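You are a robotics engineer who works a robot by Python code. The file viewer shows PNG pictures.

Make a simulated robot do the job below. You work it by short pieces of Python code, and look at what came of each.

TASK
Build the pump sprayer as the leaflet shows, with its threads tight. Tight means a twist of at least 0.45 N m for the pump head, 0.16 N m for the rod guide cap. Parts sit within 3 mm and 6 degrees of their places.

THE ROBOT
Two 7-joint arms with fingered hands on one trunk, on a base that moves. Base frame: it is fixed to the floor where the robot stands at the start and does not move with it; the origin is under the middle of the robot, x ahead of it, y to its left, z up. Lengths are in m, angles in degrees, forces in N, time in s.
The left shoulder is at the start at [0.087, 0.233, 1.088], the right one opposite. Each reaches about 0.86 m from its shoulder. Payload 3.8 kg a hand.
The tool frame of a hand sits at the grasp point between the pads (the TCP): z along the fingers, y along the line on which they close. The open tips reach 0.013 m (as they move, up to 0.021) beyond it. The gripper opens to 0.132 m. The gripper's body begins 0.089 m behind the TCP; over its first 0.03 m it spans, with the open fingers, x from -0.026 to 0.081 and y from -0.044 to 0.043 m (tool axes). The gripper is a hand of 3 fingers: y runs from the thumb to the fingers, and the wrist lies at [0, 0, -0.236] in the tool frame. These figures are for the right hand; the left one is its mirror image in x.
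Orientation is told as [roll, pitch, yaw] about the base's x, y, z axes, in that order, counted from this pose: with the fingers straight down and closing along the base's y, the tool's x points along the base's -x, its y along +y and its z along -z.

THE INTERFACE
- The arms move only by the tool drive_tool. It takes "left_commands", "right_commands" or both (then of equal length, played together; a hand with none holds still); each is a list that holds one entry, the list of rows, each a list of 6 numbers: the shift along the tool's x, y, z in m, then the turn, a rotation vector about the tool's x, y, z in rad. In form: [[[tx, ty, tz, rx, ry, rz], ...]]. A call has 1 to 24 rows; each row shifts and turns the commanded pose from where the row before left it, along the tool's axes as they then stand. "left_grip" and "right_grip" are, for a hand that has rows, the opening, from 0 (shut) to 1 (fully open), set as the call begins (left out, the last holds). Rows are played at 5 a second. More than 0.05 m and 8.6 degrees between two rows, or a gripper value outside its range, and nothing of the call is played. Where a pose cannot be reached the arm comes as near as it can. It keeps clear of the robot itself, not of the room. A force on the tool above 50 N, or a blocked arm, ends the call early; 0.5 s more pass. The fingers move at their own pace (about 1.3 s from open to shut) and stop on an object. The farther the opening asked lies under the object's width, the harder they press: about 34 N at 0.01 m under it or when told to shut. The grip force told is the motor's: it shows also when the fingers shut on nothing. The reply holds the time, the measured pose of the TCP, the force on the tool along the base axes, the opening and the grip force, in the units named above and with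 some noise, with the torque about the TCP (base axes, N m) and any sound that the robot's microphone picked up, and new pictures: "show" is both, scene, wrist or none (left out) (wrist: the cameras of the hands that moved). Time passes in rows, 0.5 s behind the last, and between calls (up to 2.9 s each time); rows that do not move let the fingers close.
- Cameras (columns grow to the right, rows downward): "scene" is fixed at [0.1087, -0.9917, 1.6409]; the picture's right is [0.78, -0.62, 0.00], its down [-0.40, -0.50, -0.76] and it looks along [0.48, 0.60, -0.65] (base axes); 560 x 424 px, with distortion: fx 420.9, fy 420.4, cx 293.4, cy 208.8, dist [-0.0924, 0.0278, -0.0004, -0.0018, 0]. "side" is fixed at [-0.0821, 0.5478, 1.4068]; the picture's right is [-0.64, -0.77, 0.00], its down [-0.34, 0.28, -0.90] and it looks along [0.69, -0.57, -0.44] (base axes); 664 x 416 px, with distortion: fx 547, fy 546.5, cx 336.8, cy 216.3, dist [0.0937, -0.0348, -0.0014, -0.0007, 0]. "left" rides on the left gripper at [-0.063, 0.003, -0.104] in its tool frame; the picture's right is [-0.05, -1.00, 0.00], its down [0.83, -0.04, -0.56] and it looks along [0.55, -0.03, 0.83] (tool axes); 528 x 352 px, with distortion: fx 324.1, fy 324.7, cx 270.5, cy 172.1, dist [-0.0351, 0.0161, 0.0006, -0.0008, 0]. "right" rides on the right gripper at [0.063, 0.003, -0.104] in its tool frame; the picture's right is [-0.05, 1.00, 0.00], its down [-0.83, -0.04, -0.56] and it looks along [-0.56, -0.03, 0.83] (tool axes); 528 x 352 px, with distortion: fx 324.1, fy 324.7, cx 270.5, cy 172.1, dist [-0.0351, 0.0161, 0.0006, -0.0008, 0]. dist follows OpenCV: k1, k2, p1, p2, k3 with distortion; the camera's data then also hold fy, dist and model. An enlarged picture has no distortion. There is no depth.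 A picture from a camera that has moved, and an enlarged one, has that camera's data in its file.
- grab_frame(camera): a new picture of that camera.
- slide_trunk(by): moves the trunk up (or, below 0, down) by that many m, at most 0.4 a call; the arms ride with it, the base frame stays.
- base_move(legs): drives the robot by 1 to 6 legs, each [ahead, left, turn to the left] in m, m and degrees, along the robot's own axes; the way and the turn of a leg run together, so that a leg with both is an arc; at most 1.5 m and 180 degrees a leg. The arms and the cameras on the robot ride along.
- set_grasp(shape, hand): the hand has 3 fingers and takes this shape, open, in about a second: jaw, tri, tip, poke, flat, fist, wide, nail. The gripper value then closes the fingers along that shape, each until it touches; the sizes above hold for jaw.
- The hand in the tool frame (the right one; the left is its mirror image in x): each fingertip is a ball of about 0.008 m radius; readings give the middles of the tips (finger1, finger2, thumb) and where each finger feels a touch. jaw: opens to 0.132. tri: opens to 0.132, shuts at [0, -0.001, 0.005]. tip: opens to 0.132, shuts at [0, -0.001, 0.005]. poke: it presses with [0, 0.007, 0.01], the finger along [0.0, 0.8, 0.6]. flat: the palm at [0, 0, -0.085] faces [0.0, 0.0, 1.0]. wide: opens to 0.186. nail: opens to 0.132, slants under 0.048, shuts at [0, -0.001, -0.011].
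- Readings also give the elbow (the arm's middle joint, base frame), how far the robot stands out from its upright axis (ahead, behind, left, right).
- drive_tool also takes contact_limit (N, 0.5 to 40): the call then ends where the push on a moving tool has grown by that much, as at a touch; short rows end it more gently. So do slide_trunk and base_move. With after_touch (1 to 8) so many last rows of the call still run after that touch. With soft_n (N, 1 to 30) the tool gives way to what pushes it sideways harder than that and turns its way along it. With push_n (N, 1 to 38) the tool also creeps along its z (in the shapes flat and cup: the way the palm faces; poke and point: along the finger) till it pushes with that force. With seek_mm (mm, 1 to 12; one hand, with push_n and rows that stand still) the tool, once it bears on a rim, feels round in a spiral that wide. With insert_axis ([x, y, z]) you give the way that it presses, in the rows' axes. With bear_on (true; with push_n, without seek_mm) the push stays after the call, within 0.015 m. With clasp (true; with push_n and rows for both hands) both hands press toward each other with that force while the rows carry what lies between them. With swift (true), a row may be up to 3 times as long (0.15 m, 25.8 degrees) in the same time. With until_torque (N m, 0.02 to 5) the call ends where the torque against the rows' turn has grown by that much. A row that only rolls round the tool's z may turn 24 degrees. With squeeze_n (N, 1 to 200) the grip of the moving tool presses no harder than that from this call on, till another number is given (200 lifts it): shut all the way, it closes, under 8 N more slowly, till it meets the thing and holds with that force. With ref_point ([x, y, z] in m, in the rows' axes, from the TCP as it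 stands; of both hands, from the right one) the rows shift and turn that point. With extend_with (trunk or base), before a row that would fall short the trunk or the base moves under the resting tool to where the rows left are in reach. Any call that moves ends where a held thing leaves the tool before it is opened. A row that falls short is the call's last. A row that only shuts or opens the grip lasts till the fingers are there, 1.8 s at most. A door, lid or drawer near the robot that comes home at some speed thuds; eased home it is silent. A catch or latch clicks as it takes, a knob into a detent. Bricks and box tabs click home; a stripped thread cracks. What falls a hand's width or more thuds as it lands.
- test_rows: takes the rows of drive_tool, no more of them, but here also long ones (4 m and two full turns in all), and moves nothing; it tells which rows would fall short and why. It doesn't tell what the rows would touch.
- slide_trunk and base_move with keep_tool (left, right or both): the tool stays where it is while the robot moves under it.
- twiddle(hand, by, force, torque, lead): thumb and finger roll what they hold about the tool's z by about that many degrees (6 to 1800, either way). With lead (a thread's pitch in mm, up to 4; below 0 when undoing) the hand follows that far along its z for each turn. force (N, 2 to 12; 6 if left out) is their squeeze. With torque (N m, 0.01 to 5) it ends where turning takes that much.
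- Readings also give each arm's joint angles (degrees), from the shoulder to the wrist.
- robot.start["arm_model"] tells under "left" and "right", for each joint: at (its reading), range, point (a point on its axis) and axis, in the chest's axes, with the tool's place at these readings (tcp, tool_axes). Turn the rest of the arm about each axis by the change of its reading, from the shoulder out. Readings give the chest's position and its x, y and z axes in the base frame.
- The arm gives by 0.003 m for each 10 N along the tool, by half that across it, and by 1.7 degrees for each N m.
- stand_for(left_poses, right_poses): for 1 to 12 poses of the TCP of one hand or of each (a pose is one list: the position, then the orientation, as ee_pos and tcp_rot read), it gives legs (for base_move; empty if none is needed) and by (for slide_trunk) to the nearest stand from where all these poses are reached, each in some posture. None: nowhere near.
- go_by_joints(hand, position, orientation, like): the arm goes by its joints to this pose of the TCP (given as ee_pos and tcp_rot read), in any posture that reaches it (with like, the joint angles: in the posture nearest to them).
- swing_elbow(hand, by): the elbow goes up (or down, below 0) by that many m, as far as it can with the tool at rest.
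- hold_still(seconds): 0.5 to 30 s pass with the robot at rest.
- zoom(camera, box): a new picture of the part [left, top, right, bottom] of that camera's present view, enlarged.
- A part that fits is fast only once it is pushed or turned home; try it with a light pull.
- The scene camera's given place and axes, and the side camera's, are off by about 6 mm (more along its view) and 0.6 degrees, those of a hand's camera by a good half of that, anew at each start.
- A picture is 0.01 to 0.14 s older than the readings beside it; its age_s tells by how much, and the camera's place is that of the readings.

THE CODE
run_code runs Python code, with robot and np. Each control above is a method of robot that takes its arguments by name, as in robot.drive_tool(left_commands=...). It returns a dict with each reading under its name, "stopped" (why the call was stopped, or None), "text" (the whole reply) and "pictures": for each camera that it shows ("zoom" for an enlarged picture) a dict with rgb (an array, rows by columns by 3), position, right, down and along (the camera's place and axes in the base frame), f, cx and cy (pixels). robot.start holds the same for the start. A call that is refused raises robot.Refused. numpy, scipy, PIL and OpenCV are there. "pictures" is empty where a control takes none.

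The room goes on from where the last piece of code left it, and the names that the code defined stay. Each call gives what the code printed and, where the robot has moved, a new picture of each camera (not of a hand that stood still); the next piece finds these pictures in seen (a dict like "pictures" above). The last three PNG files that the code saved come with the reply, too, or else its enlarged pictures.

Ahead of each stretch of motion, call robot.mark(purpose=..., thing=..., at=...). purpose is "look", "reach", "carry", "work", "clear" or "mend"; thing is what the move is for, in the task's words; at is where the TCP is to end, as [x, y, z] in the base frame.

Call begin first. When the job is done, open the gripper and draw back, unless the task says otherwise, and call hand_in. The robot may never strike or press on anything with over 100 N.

Request:
begin()

```text
The code runs in /workdir/runs/start0.
time: 0.0
left_ee_pos: [0.4383, 0.008, 1.1124]
left_tcp_rot: [0.0, -0.1, 0.0]
left_ft_force: [-0.9, 1.0, 0.3]
left_moment: [0.0, 0.02, 0.03]
left_gripper_width: 0.1321
left_grip_force: 0.0
left_shape: jaw
left_fingertips: [[-0.0119, 0.0741, 0.005], [0.0129, 0.0736, 0.0053], [0.0004, -0.0754, 0.0045]]
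left_joint angles: [133.8, 40.7, -56.1, 86.4, -69.1, 115.2, -6.1]
left_elbow: [0.3798, 0.267, 1.2113]
right_ee_pos: [0.3923, -0.2968, 1.1584]
right_tcp_rot: [0.0, -0.1, -0.1]
right_ft_force: [0.0, 0.0, -0.3]
right_moment: [0.0, 0.0, 0.02]
right_gripper_width: 0.1319
right_grip_force: 0.0
right_shape: jaw
right_fingertips: [[0.0126, 0.0733, 0.0057], [-0.0124, 0.0737, 0.0046], [0.0007, -0.0753, 0.0049]]
right_joint angles: [0.3, 132.4, 62.4, 92.4, 131.4, -110.7, -47.7]
right_elbow: [0.1753, -0.4643, 1.2709]
trunk travel left (down, up): [-0.375, 0.107]
robot x, y, heading: [0.0032, -0.0048, -0.2]
stands out: [0.526, 0.28, 0.338, 0.541]
chest position: [0.0411, -0.0, 1.0741]
chest axes: [[0.8929, 0.0, -0.4503], [0.0, 1.0, 0.0], [0.4503, 0.0, 0.8929]]
at 0 s; pictures: scene, right, left, side
```

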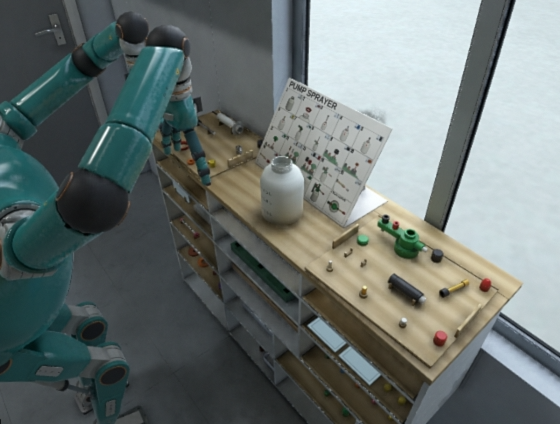

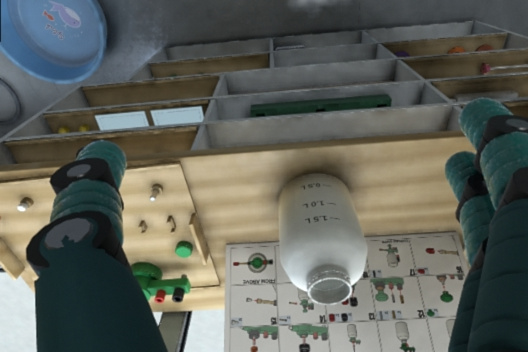

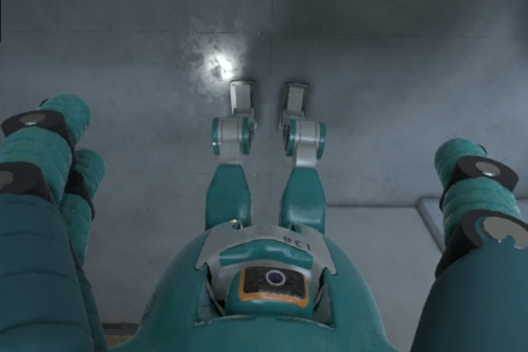

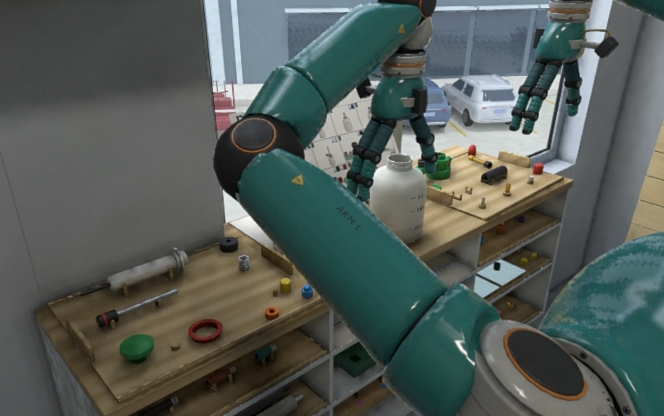

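```python
from PIL import Image
import cv2, json
print(robot.start.keys())
print(robot.start['arm_model'])
for k,v in robot.start['pictures'].items():
    print(k,{a:b for a,b in v.items() if a!='rgb'})
def save(p,name):
    Image.fromarray(p['rgb'] if isinstance(p,dict) else p).save(name)
r=robot.zoom(camera='scene',box=[255,70,400,230])
print(r['text'])
z=r['pictures']['zoom']; print(z['rgb'].shape,{a:b for a,b in z.items() if a!='rgb'})
```

```text
dict_keys(['stopped', 'text', 'time', 'left_ee_pos', 'left_tcp_rot', 'left_ft_force', 'left_moment', 'left_gripper_width', 'left_grip_force', 'left_shape', 'left_fingertips', 'left_joint angles', 'left_elbow', 'right_ee_pos', 'right_tcp_rot', 'right_ft_force', 'right_moment', 'right_gripper_width', 'right_grip_force', 'right_shape', 'right_fingertips', 'right_joint angles', 'right_elbow', 'trunk travel left (down, up)', 'robot x, y, heading', 'stands out', 'chest position', 'chest axes', 'pictures', 'arm_model'])
{'left': {'at': [133.84, 40.68, -56.1, 86.41, -69.08, 115.16, -6.08], 'range': [[-66.0, 170.0], [-23.0, 147.0], [-147.0, 147.0], [2.0, 144.0], [-164.0, 164.0], [-115.0, 115.0], [-172.0, 172.0]], 'point': [[0.02, 0.1739, 0.0], [0.0347, 0.2327, 0.033], [0.0987, 0.2514, 0.1031], [0.2436, 0.2679, 0.2778], [0.2533, 0.1896, 0.3388], [0.2319, 0.0075, 0.4244], [0.2567, 0.0075, 0.3753]], 'axis': [[0.0, -0.9553, -0.2955], [-0.6926, -0.2132, 0.6891], [-0.6615, -0.1931, -0.7246], [0.7353, -0.3572, -0.576], [0.1058, 0.9, -0.423], [0.8878, 0.106, 0.4478], [-0.4503, 0.0002, 0.8929]], 'slides': [False, False, False, False, False, False, False], 'tcp': [0.3384, 0.0075, 0.2133], 'tool_axes': [[-0.8929, -0.0001, -0.4503], [0.0, 1.0, -0.0002], [0.4503, -0.0002, -0.8929]]}, 'right': {'at': [0.32, 132.37, 62.44, 92.4, 131.4, -110.75, -47.67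], 'range': [[-66.0, 170.0], [-23.0, 147.0], [-147.0, 147.0], [2.0, 144.0], [-164.0, 164.0], [-115.0, 115.0], [-172.0, 172.0]], 'point': [[0.02, -0.1739, 0.0], [0.0201, -0.2429, 0.0], [0.0199, -0.3144, 0.0652], [0.0329, -0.4634, 0.2367], [0.077, -0.4246, 0.3173], [0.1696, -0.2974, 0.4445], [0.1944, -0.2974, 0.3955]], 'axis': [[0.0, -0.9553, 0.2955], [-1.0, -0.0017, -0.0054], [-0.0024, -0.7388, 0.674], [-0.8889, 0.3103, 0.337], [0.4578, 0.6287, 0.6286], [0.6004, -0.7401, 0.3029], [0.451, 0.0006, -0.8925]], 'slides': [False, False, False, False, False, False, False], 'tcp': [0.2762, -0.2973, 0.2336], 'tool_axes': [[-0.8925, 0.0013, -0.451], [0.0009, 1.0, 0.0011], [0.451, 0.0006, -0.8925]]}}
scene {'position': array([ 0.1087, -0.9917,  1.6409]), 'right': array([ 0.7816, -0.6238,  0.    ]), 'down': array([-0.4026, -0.5044, -0.7639]), 'along': array([ 0.4765,  0.5971, -0.6454]), 'f': 420.9, 'cx': 293.4, 'cy': 208.8, 'fy': 420.4, 'dist': array([-0.0924,  0.0278, -0.0004, -0.0018,  0.    ]), 'model': 'radial', 'age_s': 0.103}
right {'position': array([ 0.3286, -0.2933,  1.2627]), 'right': array([ 5.320e-02,  9.986e-01, -3.000e-04]), 'down': array([ 0.8306, -0.0441,  0.555 ]), 'along': array([ 0.5542, -0.0298, -0.8318]), 'f': 324.1, 'cx': 270.5, 'cy': 172.1, 'fy': 324.7, 'dist': array([-0.0351,  0.0161,  0.0006, -0.0008,  0.    ]), 'model': 'radial', 'age_s': 0.1}
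left {'position': array([0.503 , 0.0107, 1.216 ]), 'right': array([ 5.310e-02, -9.985e-01,  4.000e-04]), 'down': array([-0.8304, -0.0439,  0.5555]), 'along': array([-0.5547, -0.0298, -0.8315]), 'f': 324.1, 'cx': 270.5, 'cy': 172.1, 'fy': 324.7, 'dist': array([-0.0351,  0.0161,  0.0006, -0.0008,  0.    ]), 'model': 'radial', 'age_s': 0.102}
side {'position': array([-0.0821,  0.5478,  1.4068]), 'right': array([-0.6396, -0.7687,  0.    ]), 'down': array([-0.3415,  0.2841, -0.8959]), 'along': array([ 0.6887, -0.573 , -0.4443]), 'f': 547.0, 'cx': 336.8, 'cy': 216.3, 'fy': 546.5, 'dist': array([ 0.0937, -0.0348, -0.0014, -0.0007,  0.    ]), 'model': 'radial', 'age_s': 0.118}
2.58 times; it has an f, cx and cy of its own
(420, 560, 3) {'position': array([ 0.1087, -0.9917,  1.6409]), 'right': array([ 0.7816, -0.6238,  0.    ]), 'down': array([-0.4026, -0.5044, -0.7639]), 'along': array([ 0.4765,  0.5971, -0.6454]), 'f': 1087.0, 'cx': 189.8, 'cy': 364.7, 'age_s': 0.103}
at 0 s; pictures: 002_zoom.png
```

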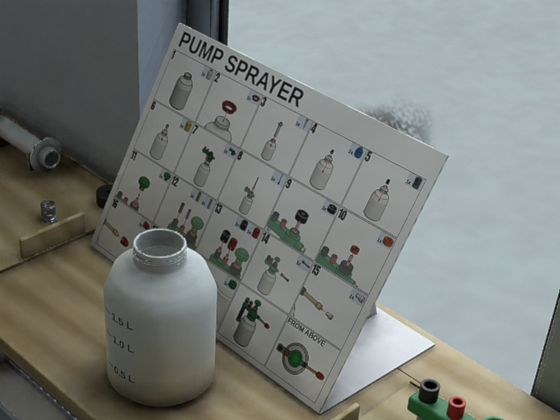

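```python
def zoom(cam,box):
    r=robot.zoom(camera=cam,box=[int(b) for b in box]); return r['pictures']['zoom']
zs=[]
for box in [[255,80,340,144],[320,100,405,164],[255,130,340,194]]:
    z=zoom('scene',box); zs.append(z); print(z['rgb'].shape,z['f'])
```

```text
(420, 560, 3) 2710.9
(420, 560, 3) 2700.0
(420, 560, 3) 2740.5
at 0 s; pictures: 003_zoom.png, 004_zoom.png, 005_zoom.png
```

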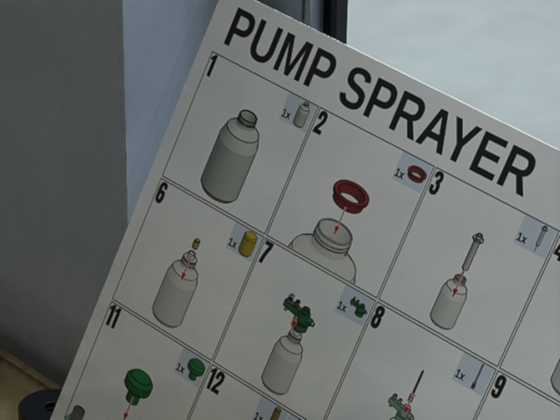

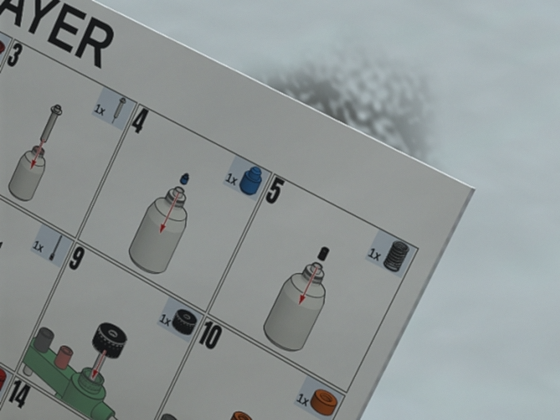

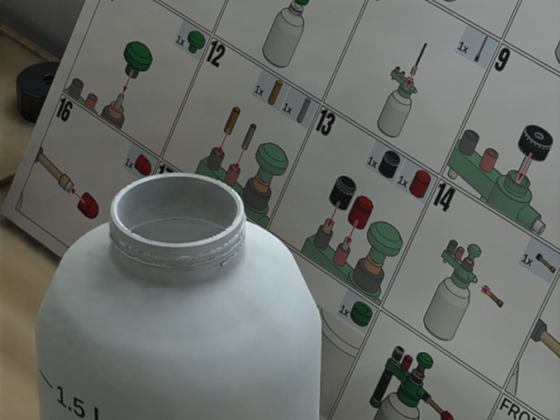

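```python
def proj(c,P):
    P=np.atleast_2d(P)-c['position']
    x=P@c['right'];y=P@c['down'];z=P@c['along']
    x=x/z;y=y/z
    if 'dist' in c and c['dist'] is not None:
        k1,k2,p1,p2,k3=c['dist']; r2=x*x+y*y
        g=1+k1*r2+k2*r2*r2+k3*r2**3
        x,y=x*g+2*p1*x*y+p2*(r2+2*x*x), y*g+p1*(r2+2*y*y)+2*p2*x*y
    return np.stack([c['f']*x+c['cx'],c.get('fy',c['f'])*y+c['cy']],1)
def ray(c,uv):
    u,v=uv
    x=(u-c['cx'])/c['f'];y=(v-c['cy'])/c.get('fy',c['f'])
    if 'dist' in c and c['dist'] is not None:
        K=np.eye(3)
        x,y=cv2.undistortPoints(np.array([[[x,y]]],float),K,np.array(c['dist'],float))[0,0]
    d=c['right']*x+c['down']*y+c['along']
    return d/np.linalg.norm(d)
def onz(c,uv,z):
    d=ray(c,uv); return c['position']+d*(z-c['position'][2])/d[2]
def tri(obs):
    A=np.zeros((3,3));b=np.zeros(3)
    for c,uv in obs:
        d=ray(c,uv);M=np.eye(3)-np.outer(d,d);A+=M;b+=M@c['position']
    P=np.linalg.solve(A,b)
    errs=[np.linalg.norm(np.cross(P-c['position'],ray(c,uv))) for c,uv in obs]
    return P,np.round(errs,4)
def mosaic(cam,box,scale=6,step=(80,58)):
    # undistorted mosaic; returns a camera dict
    base=robot.grab_frame(camera=cam)['pictures'][cam]
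    l,t,r,b=box
    pts=np.array([ [ (lambda d:(d@base['right']/(d@base['along']), d@base['down']/(d@base['along'])))(ray(base,(u,v))) for u in (l,r)] for v in (t,b)]).reshape(-1,2)
    f=base['f']*scale
    x0,y0=pts.min(0);x1,y1=pts.max(0)
    W=int((x1-x0)*f);H=int((y1-y0)*f)
    out=np.zeros((H,W,3),np.float32);wt=np.zeros((H,W),np.float32)
    h,w=base['rgb'].shape[:2]
    bw=w/scale;bh=h/scale
    nx=max(1,int(np.ceil((r-l-bw)/(bw*0.85)))+1);ny=max(1,int(np.ceil((b-t-bh)/(bh*0.85)))+1)
    for u in np.linspace(l,max(l,r-bw),nx):
        for v in np.linspace(t,max(t,b-bh),ny):
            z=zoom(cam,[u,v,min(w,u+bw),min(h,v+bh)])
            s=f/z['f']
            M=np.array([[s,0,-x0*f-s*z['cx']],[0,s,-y0*f-s*z['cy']]])
            hh,ww=z['rgb'].shape[:2]
            m=np.minimum.outer(np.minimum(np.arange(hh),np.arange(hh)[::-1]),np.minimum(np.arange(ww),np.arange(ww)[::-1])).astype(np.float32)
            m=np.clip(m-1,0,30)
            mw=cv2.warpAffine(m,M,(W,H))
            out+=cv2.warpAffine(z['rgb'].astype(np.float32),M,(W,H),flags=cv2.INTER_CUBIC)*mw[...,None];wt+=mw
    img=np.clip(out/np.maximum(wt,1e-3)[...,None],0,255).astype(np.uint8)
    return dict(rgb=img,position=base['position'],right=base['right'],down=base['down'],along=base['along'],f=f,cx=-x0*f,cy=-y0*f)
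S0=robot.start['pictures']
mL=mosaic('scene',[250,72,400,232])
print(mL['rgb'].shape)
z2=dict(position=mL['position'],right=mL['right'],down=mL['down'],along=mL['along'],f=1087.0,cx=189.8,cy=364.7)
cs=[proj(mL,z2['position']+ray(z2,uv))[0] for uv in [(181,22),(448,156),(322,413),(91,245)]]
Hm=cv2.getPerspectiveTransform(np.float32(cs),np.float32([[0,0],[1500,0],[1500,1300],[0,1300]]))
im=cv2.warpPerspective(mL['rgb'],Hm,(1500,1300),flags=cv2.INTER_CUBIC)
im=np.clip(im.astype(float)*1.5,0,255).astype(np.uint8)
save(im,'leaf.png')
```

```text
(975, 913, 3)
at 0 s; pictures: leaf.png
```

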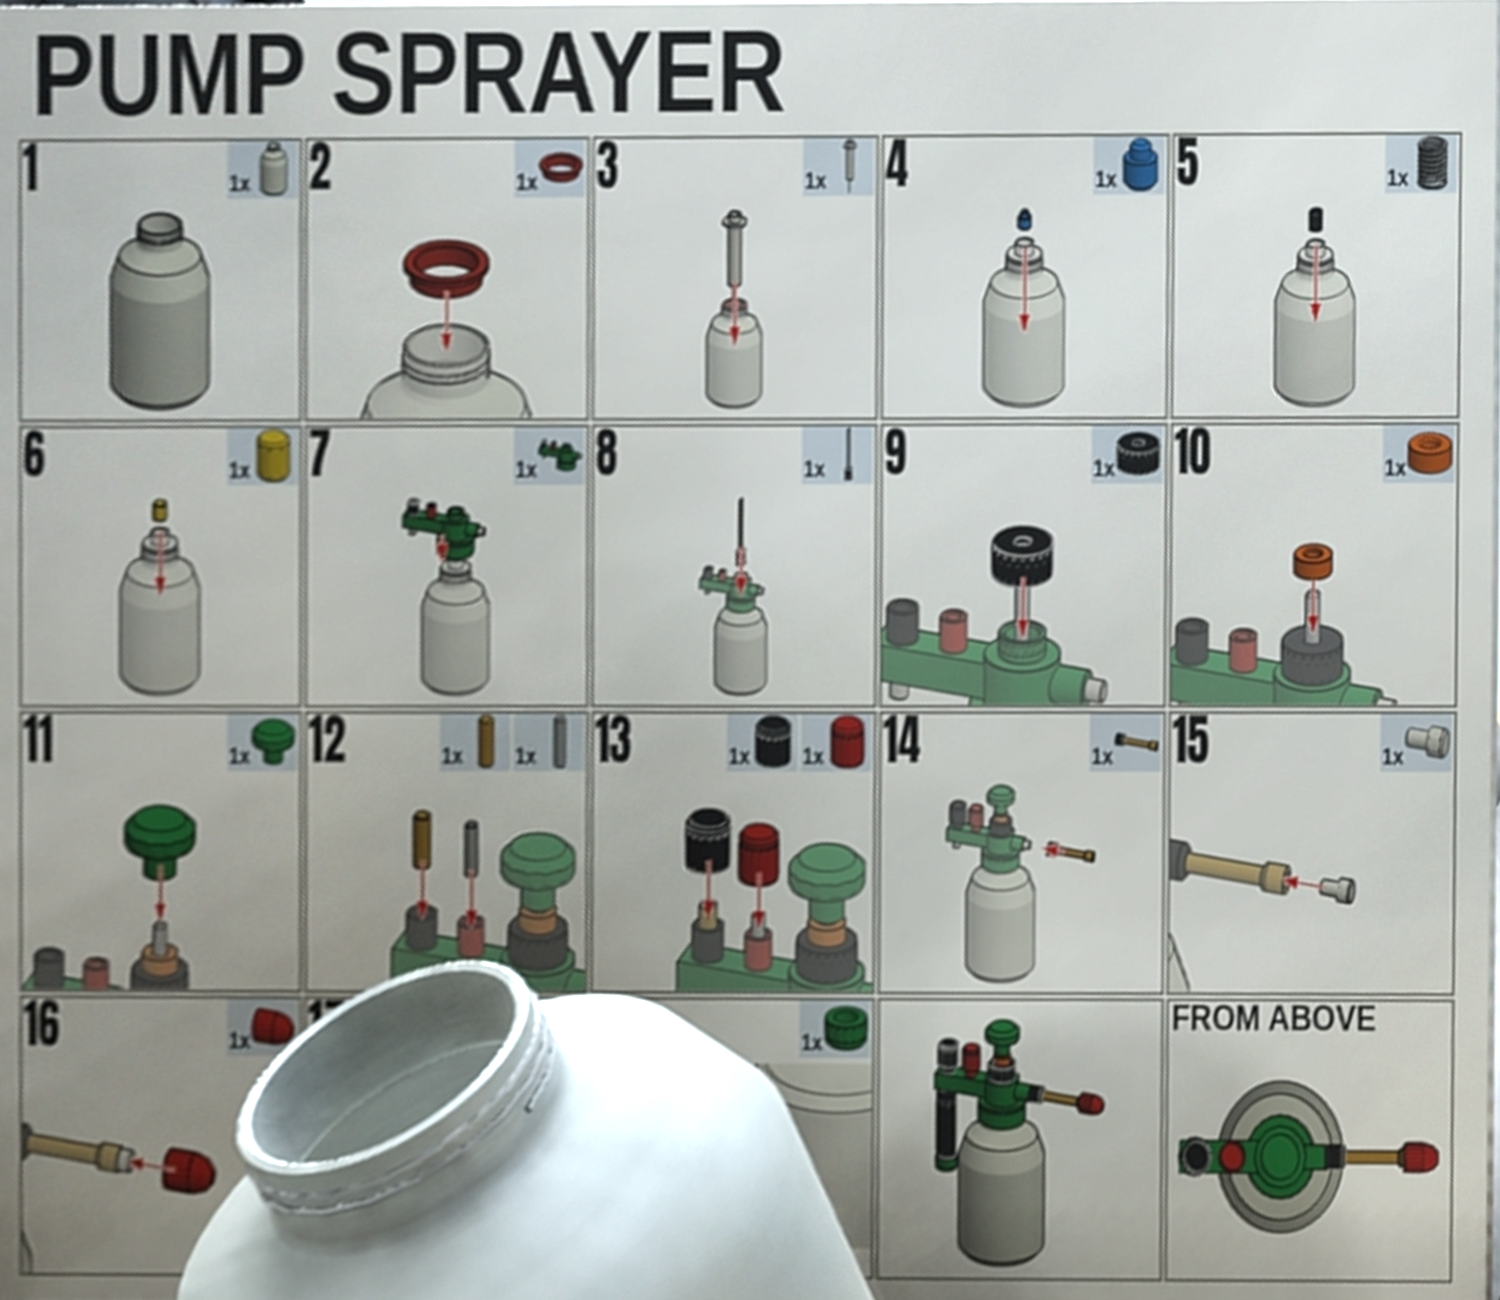

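```python
mR=mosaic('right',[215,225,480,352],scale=5)
save(np.clip(mR['rgb'][::-1,::-1].astype(float)*1.4,0,255).astype(np.uint8),'a.png')
mT=mosaic('scene',[300,200,520,375],scale=6)
save(mT,'b.png')
mS=mosaic('side',[40,225,345,410],scale=5)
save(mS,'c.png')
print(mT['rgb'].shape,mS['rgb'].shape)
```

```text
(1095, 1379, 3) (916, 1489, 3)
at 0 s; pictures: a.png, b.png, c.png
```

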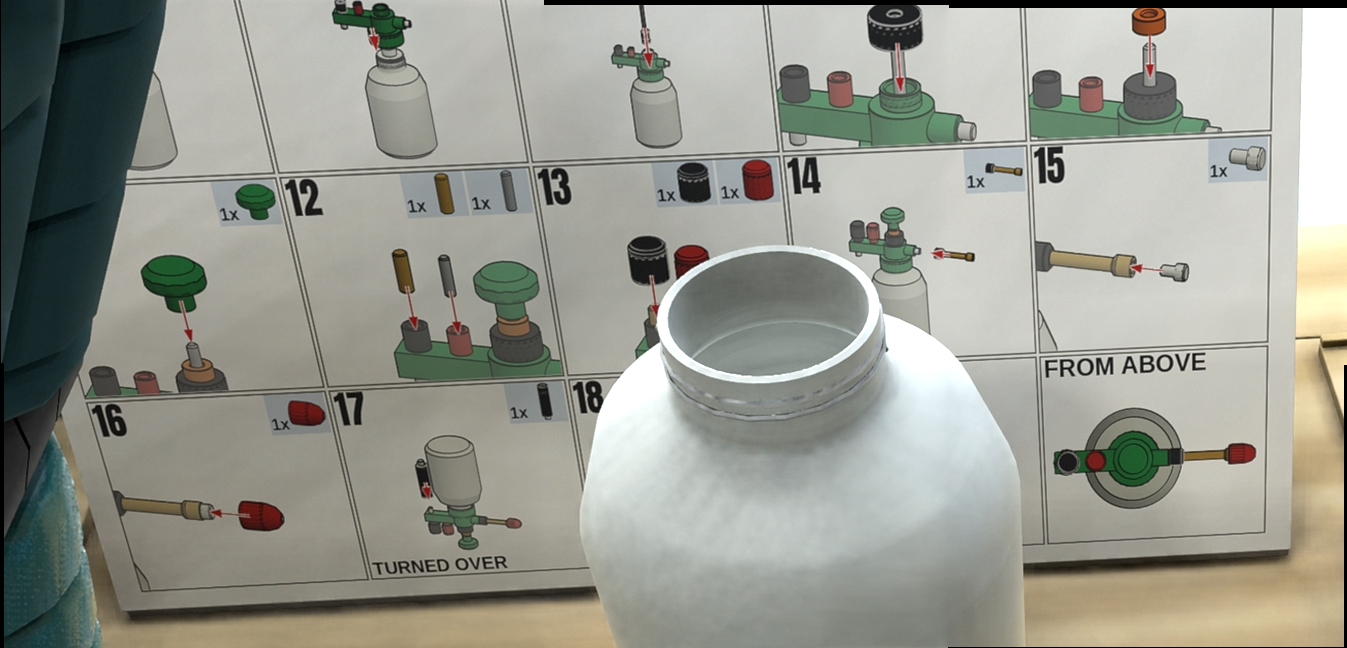

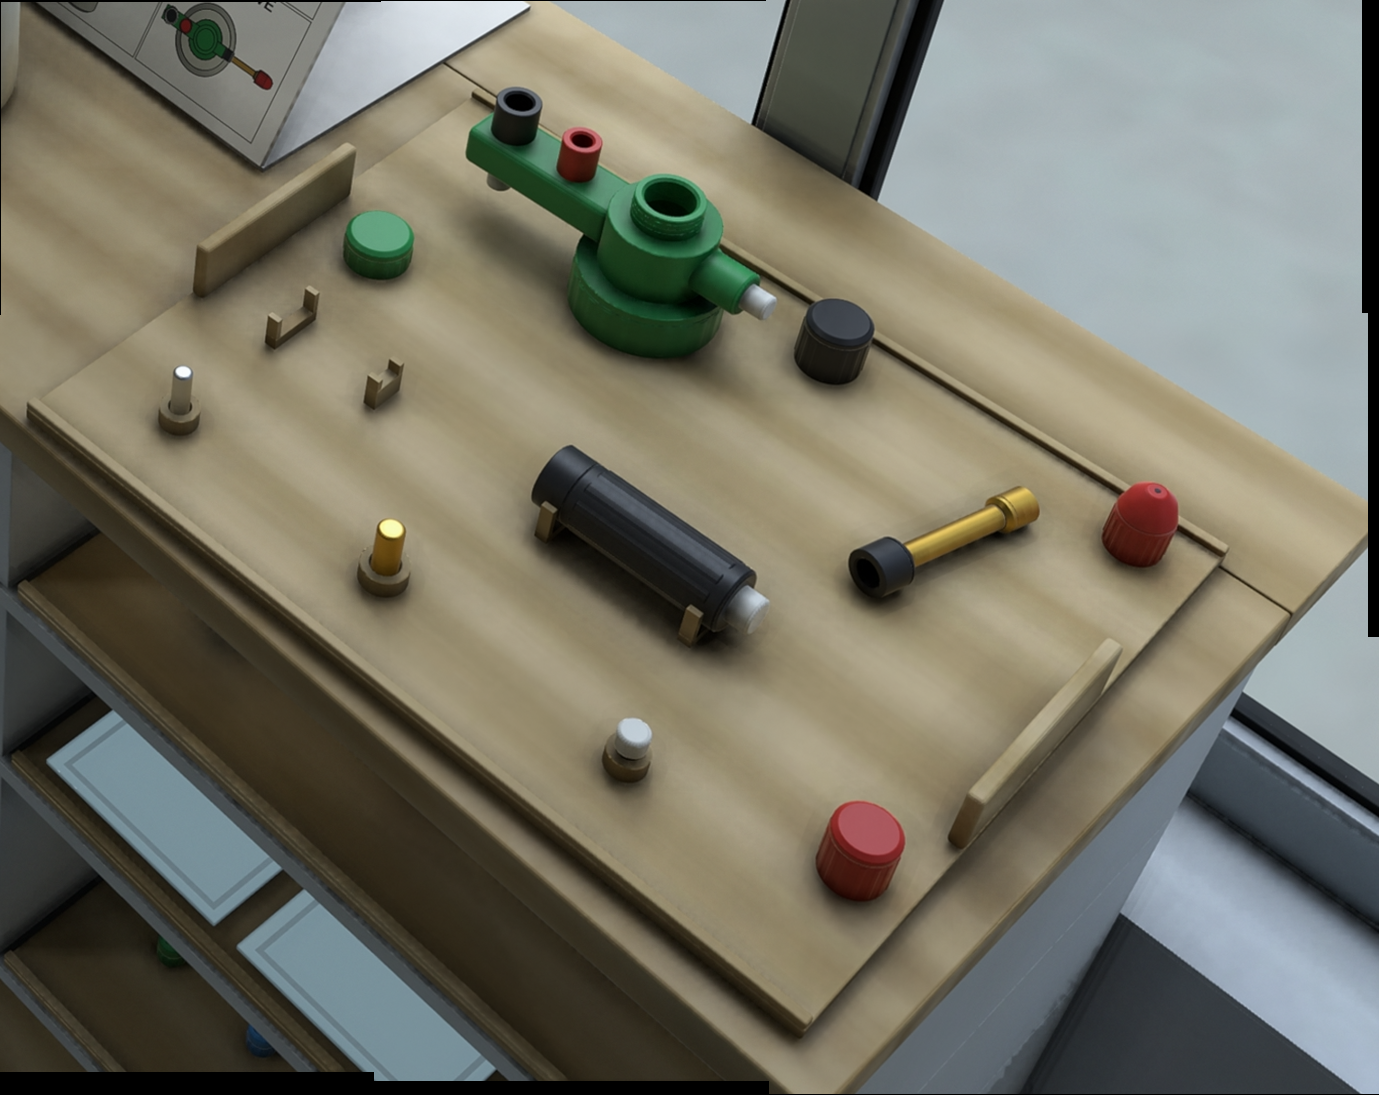

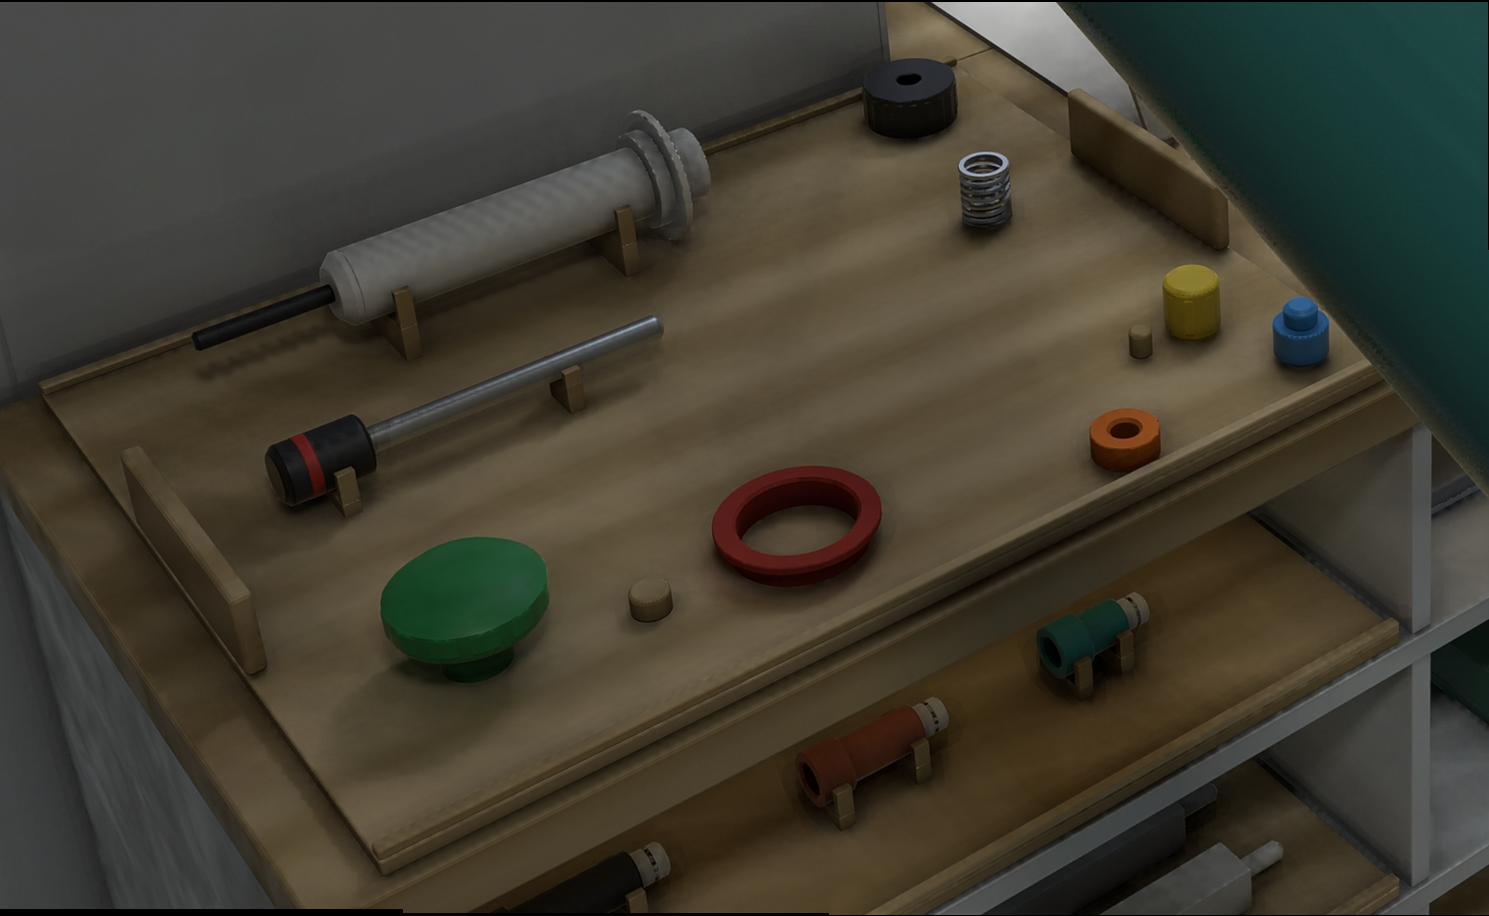

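```python
mT2=mosaic('side',[365,135,580,250],scale=6)
save(mT2,'a.png')
mS2=mosaic('scene',[150,95,315,235],scale=6)
save(mS2,'b.png')
mR2=mosaic('right',[0,150,240,320],scale=5)
save(mR2,'c.png')
print(mT2['rgb'].shape,mS2['rgb'].shape,mR2['rgb'].shape)
```

```text
(689, 1267, 3) (853, 1003, 3) (862, 1222, 3)
at 0 s; pictures: a.png, b.png, c.png
```

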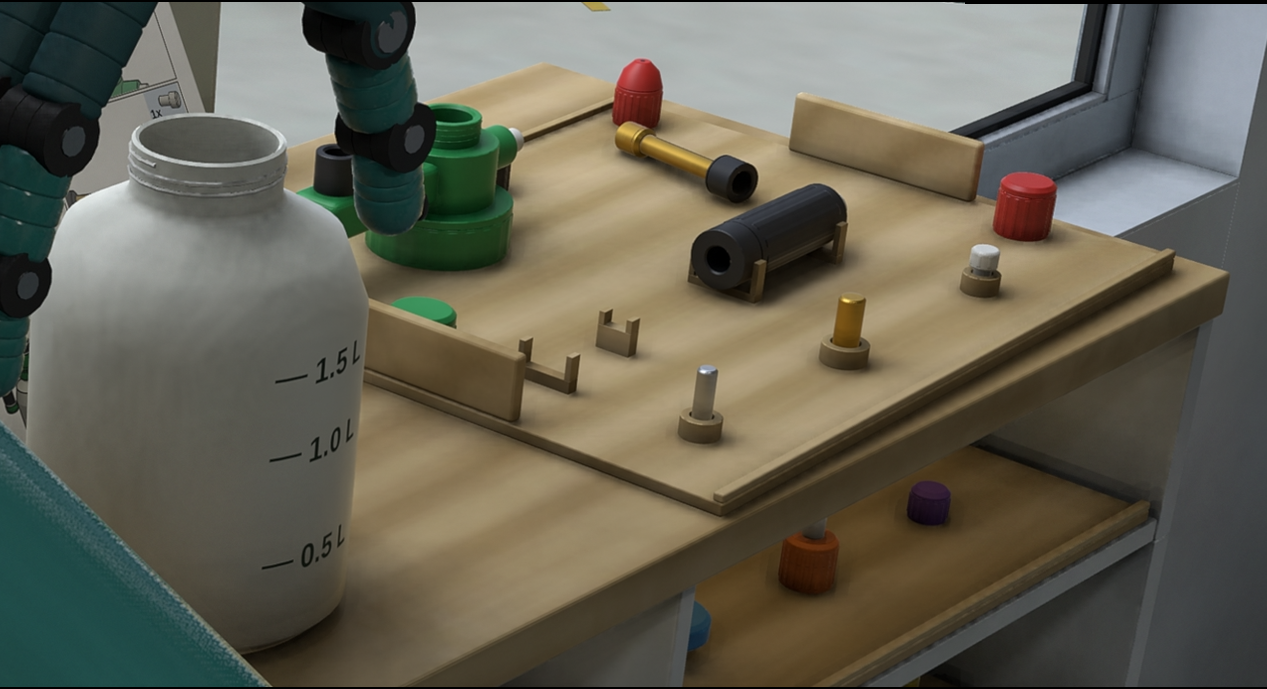

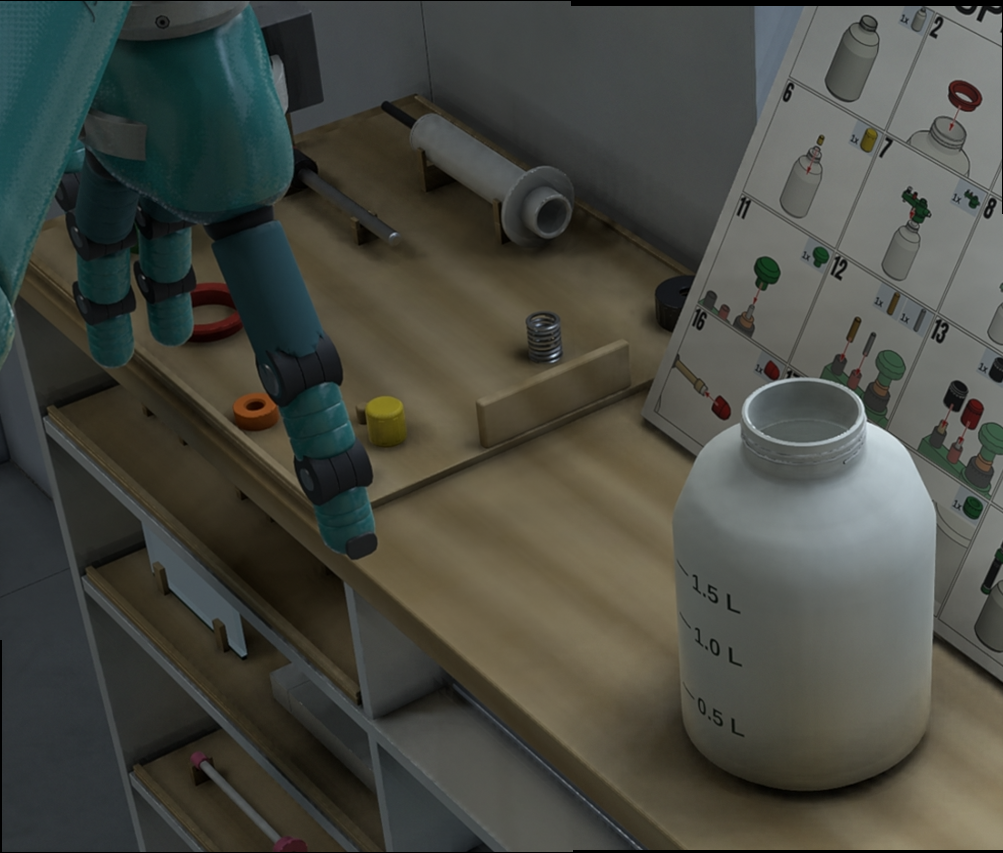

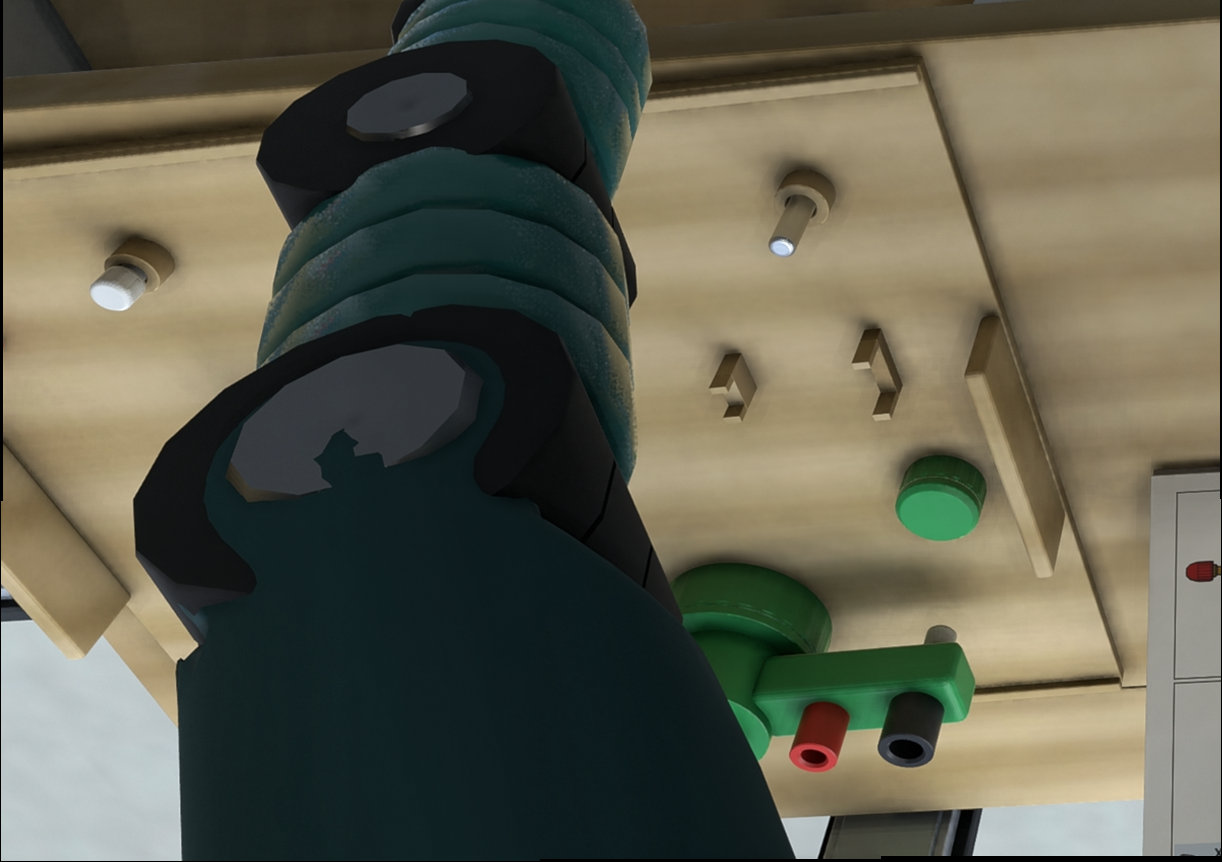

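```python
pts={
'steelpin_top':[(mT,(183,372)),(mT2,(707,369)),(mR2,(781,246))],
'brasspin_top':[(mT,(391,528)),(mT2,(851,297))],
'insert_top':[(mT,(633,731)),(mT2,(985,250)),(mR2,(113,294))],
'redcap_top':[(mT,(866,829)),(mT2,(1028,181))],
'nozzle_top':[(mT,(1157,491)),(mT2,(642,61))],
'greencap_top':[(mT,(379,233)),(mT2,(423,308)),(mR2,(938,513))],
'blacksock':[(mT,(519,101)),(mT2,(335,150)),(mR2,(906,749))],
'redsock':[(mT,(582,140)),(mR2,(814,756))],
'head_top':[(mT,(669,198)),(mT2,(454,112))],
'bottle_top':[(mS2,(803,411)),(mT2,(208,139)),(mR,(mR['rgb'].shape[1]-1-770,mR['rgb'].shape[0]-1-314))],
'trayR_fl':[(mT,(28,405)),(mT2,(718,495)),(mR2,(918,74))],
'orange_top':[(mS,(1125,430)),(mS2,(255,405))],
'yellow_top':[(mS,(1191,280)),(mS2,(384,407))],
'spring_top':[(mS,(984,164)),(mS2,(543,322))],
'rod_tip':[(mS,(658,325)),(mS2,(394,238))],
'dip_tip':[(mS,(197,342)),(mS2,(385,105))],
'ring':[(mS,(797,519)),(mS2,(208,305))],
'guidecap':[(mS,(909,79)),(mS2,(685,290))],
}
for k,o in pts.items():
    P,e=tri(o); print(k,P.round(4),e)
```

```text
steelpin_top [ 0.6246 -0.4931  0.8663] [0.0012 0.0073 0.0064]
brasspin_top [ 0.6301 -0.6034  0.8635] [0.0043 0.0043]
insert_top [ 0.6412 -0.7195  0.8543] [0.0016 0.0079 0.0069]
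redcap_top [ 0.6675 -0.7984  0.857 ] [0.0045 0.0045]
nozzle_top [ 0.8767 -0.78    0.8653] [0.0052 0.0052]
greencap_top [ 0.7583 -0.476   0.8533] [0.0005 0.0072 0.0068]
blacksock [ 0.8247 -0.4892  0.9036] [0.0011 0.007  0.006 ]
redsock [ 0.8305 -0.5224  0.9049] [0.0027 0.0027]
head_top [ 0.8254 -0.5718  0.9003] [0.0049 0.0049]
bottle_top [ 0.6666 -0.241   1.013 ] [0.0021 0.0071 0.005 ]
trayR_fl [ 0.5809 -0.4479  0.8392] [0.0014 0.0058 0.0068]
orange_top [0.5741 0.1465 0.8523] [0.0026 0.0026]
yellow_top [0.6223 0.0851 0.8629] [0.0026 0.0026]
spring_top [0.7374 0.1018 0.8651] [0.0022 0.0022]
rod_tip [0.7222 0.245  0.8605] [0.0025 0.0025]
dip_tip [0.7954 0.378  0.8727] [0.0022 0.0022]
ring [0.6012 0.2555 0.8537] [0.0033 0.0033]
guidecap [0.8253 0.0854 0.8602] [0.0029 0.0029]
at 0 s; pictures: none, as the robot has not moved
```

```python
from scipy.spatial.transform import Rotation as Rot, Slerp
from scipy.optimize import least_squares
np.set_printoptions(precision=4,suppress=True,linewidth=160)
R0=np.diag([-1.,1,-1])
def rpy2R(rpy): return Rot.from_euler('xyz',rpy,degrees=True).as_matrix()@R0
def R2rpy(R): return Rot.from_matrix(R@R0.T).as_euler('xyz',degrees=True)
def rv(v): return Rot.from_rotvec(v).as_matrix()
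def Rz(a): return rv([0,0,np.radians(a)])
def Rx(a): return rv([np.radians(a),0,0])
def Ry(a): return rv([0,np.radians(a),0])
AM=robot.start['arm_model']
def fk(h,q,chest):
    m=AM[h]; R=np.eye(3); t=np.zeros(3); P=[];A=[]
    for i in range(7):
        a=np.array(m['axis'][i]);a/=np.linalg.norm(a);p=np.array(m['point'][i])
        P.append(R@p+t);A.append(R@a)
        Ri=rv(a*np.radians(q[i]-m['at'][i]))
        t=R@(p-Ri@p)+t;R=R@Ri
    cp,cR=chest
    tp=cp+cR@(R@np.array(m['tcp'])+t); tR=cR@R@np.array(m['tool_axes']).T
    return tp,tR,cp+np.array(P)@cR.T,np.array(A)@cR.T
def chest_of(r): return np.array(r['chest position']),np.array(r['chest axes']).T
ST=robot.start
for h in ('left','right'):
    tp,tR,P,A=fk(h,ST[h+'_joint angles'],chest_of(ST)); print(tp,R2rpy(tR));print(P)
zb=0.835
print('tray R',[onz(mT,uv,zb).round(3) for uv in [(28,415),(805,1035),(1225,555),(473,100)]])
print('bench R',[onz(mT,uv,0.83).round(3) for uv in [(0,420),(790,1090),(1292,615),(1366,505),(540,3)]])
print('tray L',[onz(mS,uv,zb).round(3) for uv in [(378,862),(42,390),(955,65),(1385,375)]])
print('leaflet bottom',onz(mT,(262,166),0.83),onz(mS2,(643,420),0.83),onz(mT,(530,8),0.83))
c1=onz(mS2,(643,420),0.83);c2=onz(mT,(262,166),0.83)
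e=(c2-c1)/np.linalg.norm(c2-c1)
for uv,c in [((181,22),c1),((448,156),c2)]:
    d=ray(z2,uv); s=((c-z2['position'])@e)/(d@e); print('top',z2['position']+s*d)
print(robot.stand_for(left_poses=[[0.6,0.255,0.85,0,0,180],[0.8,0.25,0.86,0,0,90],[0.825,0.085,0.85,0,0,180],[0.667,-0.24,1.05,0,0,180]],right_poses=[[0.877,-0.78,0.86,0,0,0],[0.825,-0.57,0.87,0,0,90],[0.667,-0.24,1.15,0,0,0]]))
```

```text
[0.4395 0.0079 1.112 ] [0.0261 0.0238 0.0315]
[[0.059  0.1739 1.0651]
 [0.0869 0.2327 1.0879]
 [0.1757 0.2514 1.1216]
 [0.3838 0.2681 1.2123]
 [0.42   0.1898 1.2623]
 [0.4396 0.0077 1.3484]
 [0.4396 0.0077 1.2934]]
[ 0.3931 -0.2972  1.1581] [ 0.0258 -0.0345 -0.0605]
[[ 0.059  -0.1739  1.0651]
 [ 0.059  -0.2429  1.0651]
 [ 0.0883 -0.3144  1.1234]
 [ 0.1772 -0.4633  1.2707]
 [ 0.2529 -0.4245  1.3227]
 [ 0.393  -0.2973  1.3944]
 [ 0.393  -0.2973  1.3395]]
tray R [array([ 0.578, -0.449,  0.835]), array([ 0.606, -0.827,  0.835]), array([ 0.906, -0.805,  0.835]), array([ 0.876, -0.428,  0.835])]
bench R [array([ 0.57, -0.44,  0.83]), array([ 0.589, -0.835,  0.83 ]), array([ 0.904, -0.836,  0.83 ]), array([ 0.98 , -0.826,  0.83 ]), array([ 0.963, -0.394,  0.83 ])]
tray L [array([0.555, 0.41 , 0.835]), array([0.857, 0.418, 0.835]), array([0.86 , 0.044, 0.835]), array([0.558, 0.045, 0.835])]
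leaflet bottom [ 0.7676 -0.3945  0.83  ] [0.756  0.0299 0.83  ] [ 0.9564 -0.3938  0.83  ]
top [0.9135 0.0342 1.0956]
top [ 0.9237 -0.3902  1.0912]
{'stopped': None, 'text': 'legs: None\nby: None', 'legs': None, 'by': None, 'pictures': {}}
at 0 s; pictures: scene, side
```

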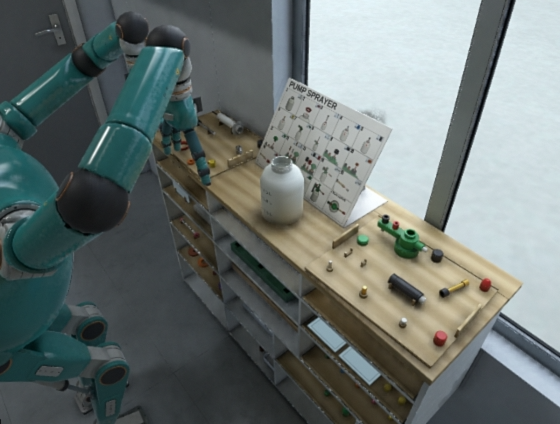

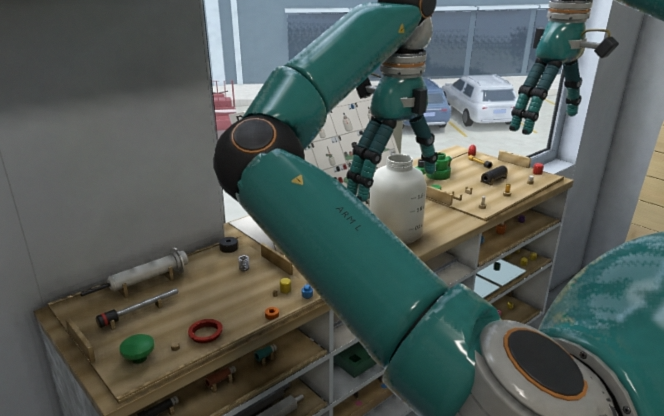

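```python
mB=mosaic('scene',[0,250,220,424],scale=4); save(np.clip(mB['rgb']*1.8,0,255).astype(np.uint8),'a.png')
L0=S0['left']
print('foot',onz(L0,(241,81),0.03),onz(L0,(297,83),0.03))
print('knee',tri([(L0,(306,135)),(S0['scene'],(116,375))]))
def ik(h,p,R,chest,q0,wq=0.02):
    rng=np.array(AM[h]['range'])
    q0=np.clip(q0,rng[:,0]+1.1,rng[:,1]-1.1)
    def f(q):
        tp,tR,_,_=fk(h,q,chest)
        return np.r_[(tp-p)*1000,Rot.from_matrix(tR@R.T).as_rotvec()*300,(q-q0)*wq*0.1]
    def J(q):
        tp,tR,P,A=fk(h,q,chest)
        return np.vstack([np.cross(A,tp-P).T*1000*np.pi/180,A.T*300*np.pi/180,np.eye(7)*wq*0.1])
    s=least_squares(f,q0,jac=J,bounds=(rng[:,0]+1,rng[:,1]-1),max_nfev=60)
    return s.x,np.linalg.norm(s.fun[:6])
def ik_all(h,p,R,chest,n=25,seed=0):
    rs=np.random.RandomState(seed);rng=np.array(AM[h]['range']);out=[]
    for i in range(n):
        q,e=ik(h,np.array(p),R,chest,rs.uniform(rng[:,0],rng[:,1]))
        if e<0.5: out.append(q)
    return out
for name,kw in [('L',dict(left_poses=[[0.6,0.255,0.85,0,0,180],[0.8,0.25,0.86,0,0,90],[0.825,0.085,0.85,0,0,180],[0.667,-0.24,1.05,0,0,180]])),
 ('R',dict(right_poses=[[0.877,-0.78,0.86,0,0,0],[0.825,-0.57,0.87,0,0,90],[0.667,-0.24,1.15,0,0,0]])),
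 ('R2',dict(right_poses=[[0.825,-0.57,0.87,0,0,90],[0.667,-0.24,1.06,0,0,0]])),
 ('LR',dict(left_poses=[[0.6,0.255,0.85,0,0,180],[0.8,0.25,0.86,0,0,90],[0.667,-0.24,1.05,0,0,180]],right_poses=[[0.825,-0.57,0.87,0,0,90],[0.667,-0.24,1.06,0,0,0]]))]:
    print(name,robot.stand_for(**kw)['text'])
```

```text
foot [0.1119 0.0991 0.03  ] [ 0.1154 -0.1094  0.03  ]
knee (array([ 0.0753, -0.1153,  0.3742]), array([0.0008, 0.0008]))
L legs: [[0.225, -0.15, 0.0], [0.0, 0.0, -15.0]]
by: 0.0
R legs: [[0.225, -0.45, 0.0], [0.0, 0.0, 60.0]]
by: 0.0
R2 legs: [[0.225, -0.225, 0.0], [0.0, 0.0, 15.0]]
by: 0.0
LR legs: [[0.225, -0.15, 0.0]]
by: 0.0
at 0 s; pictures: scene, side, a.png
```

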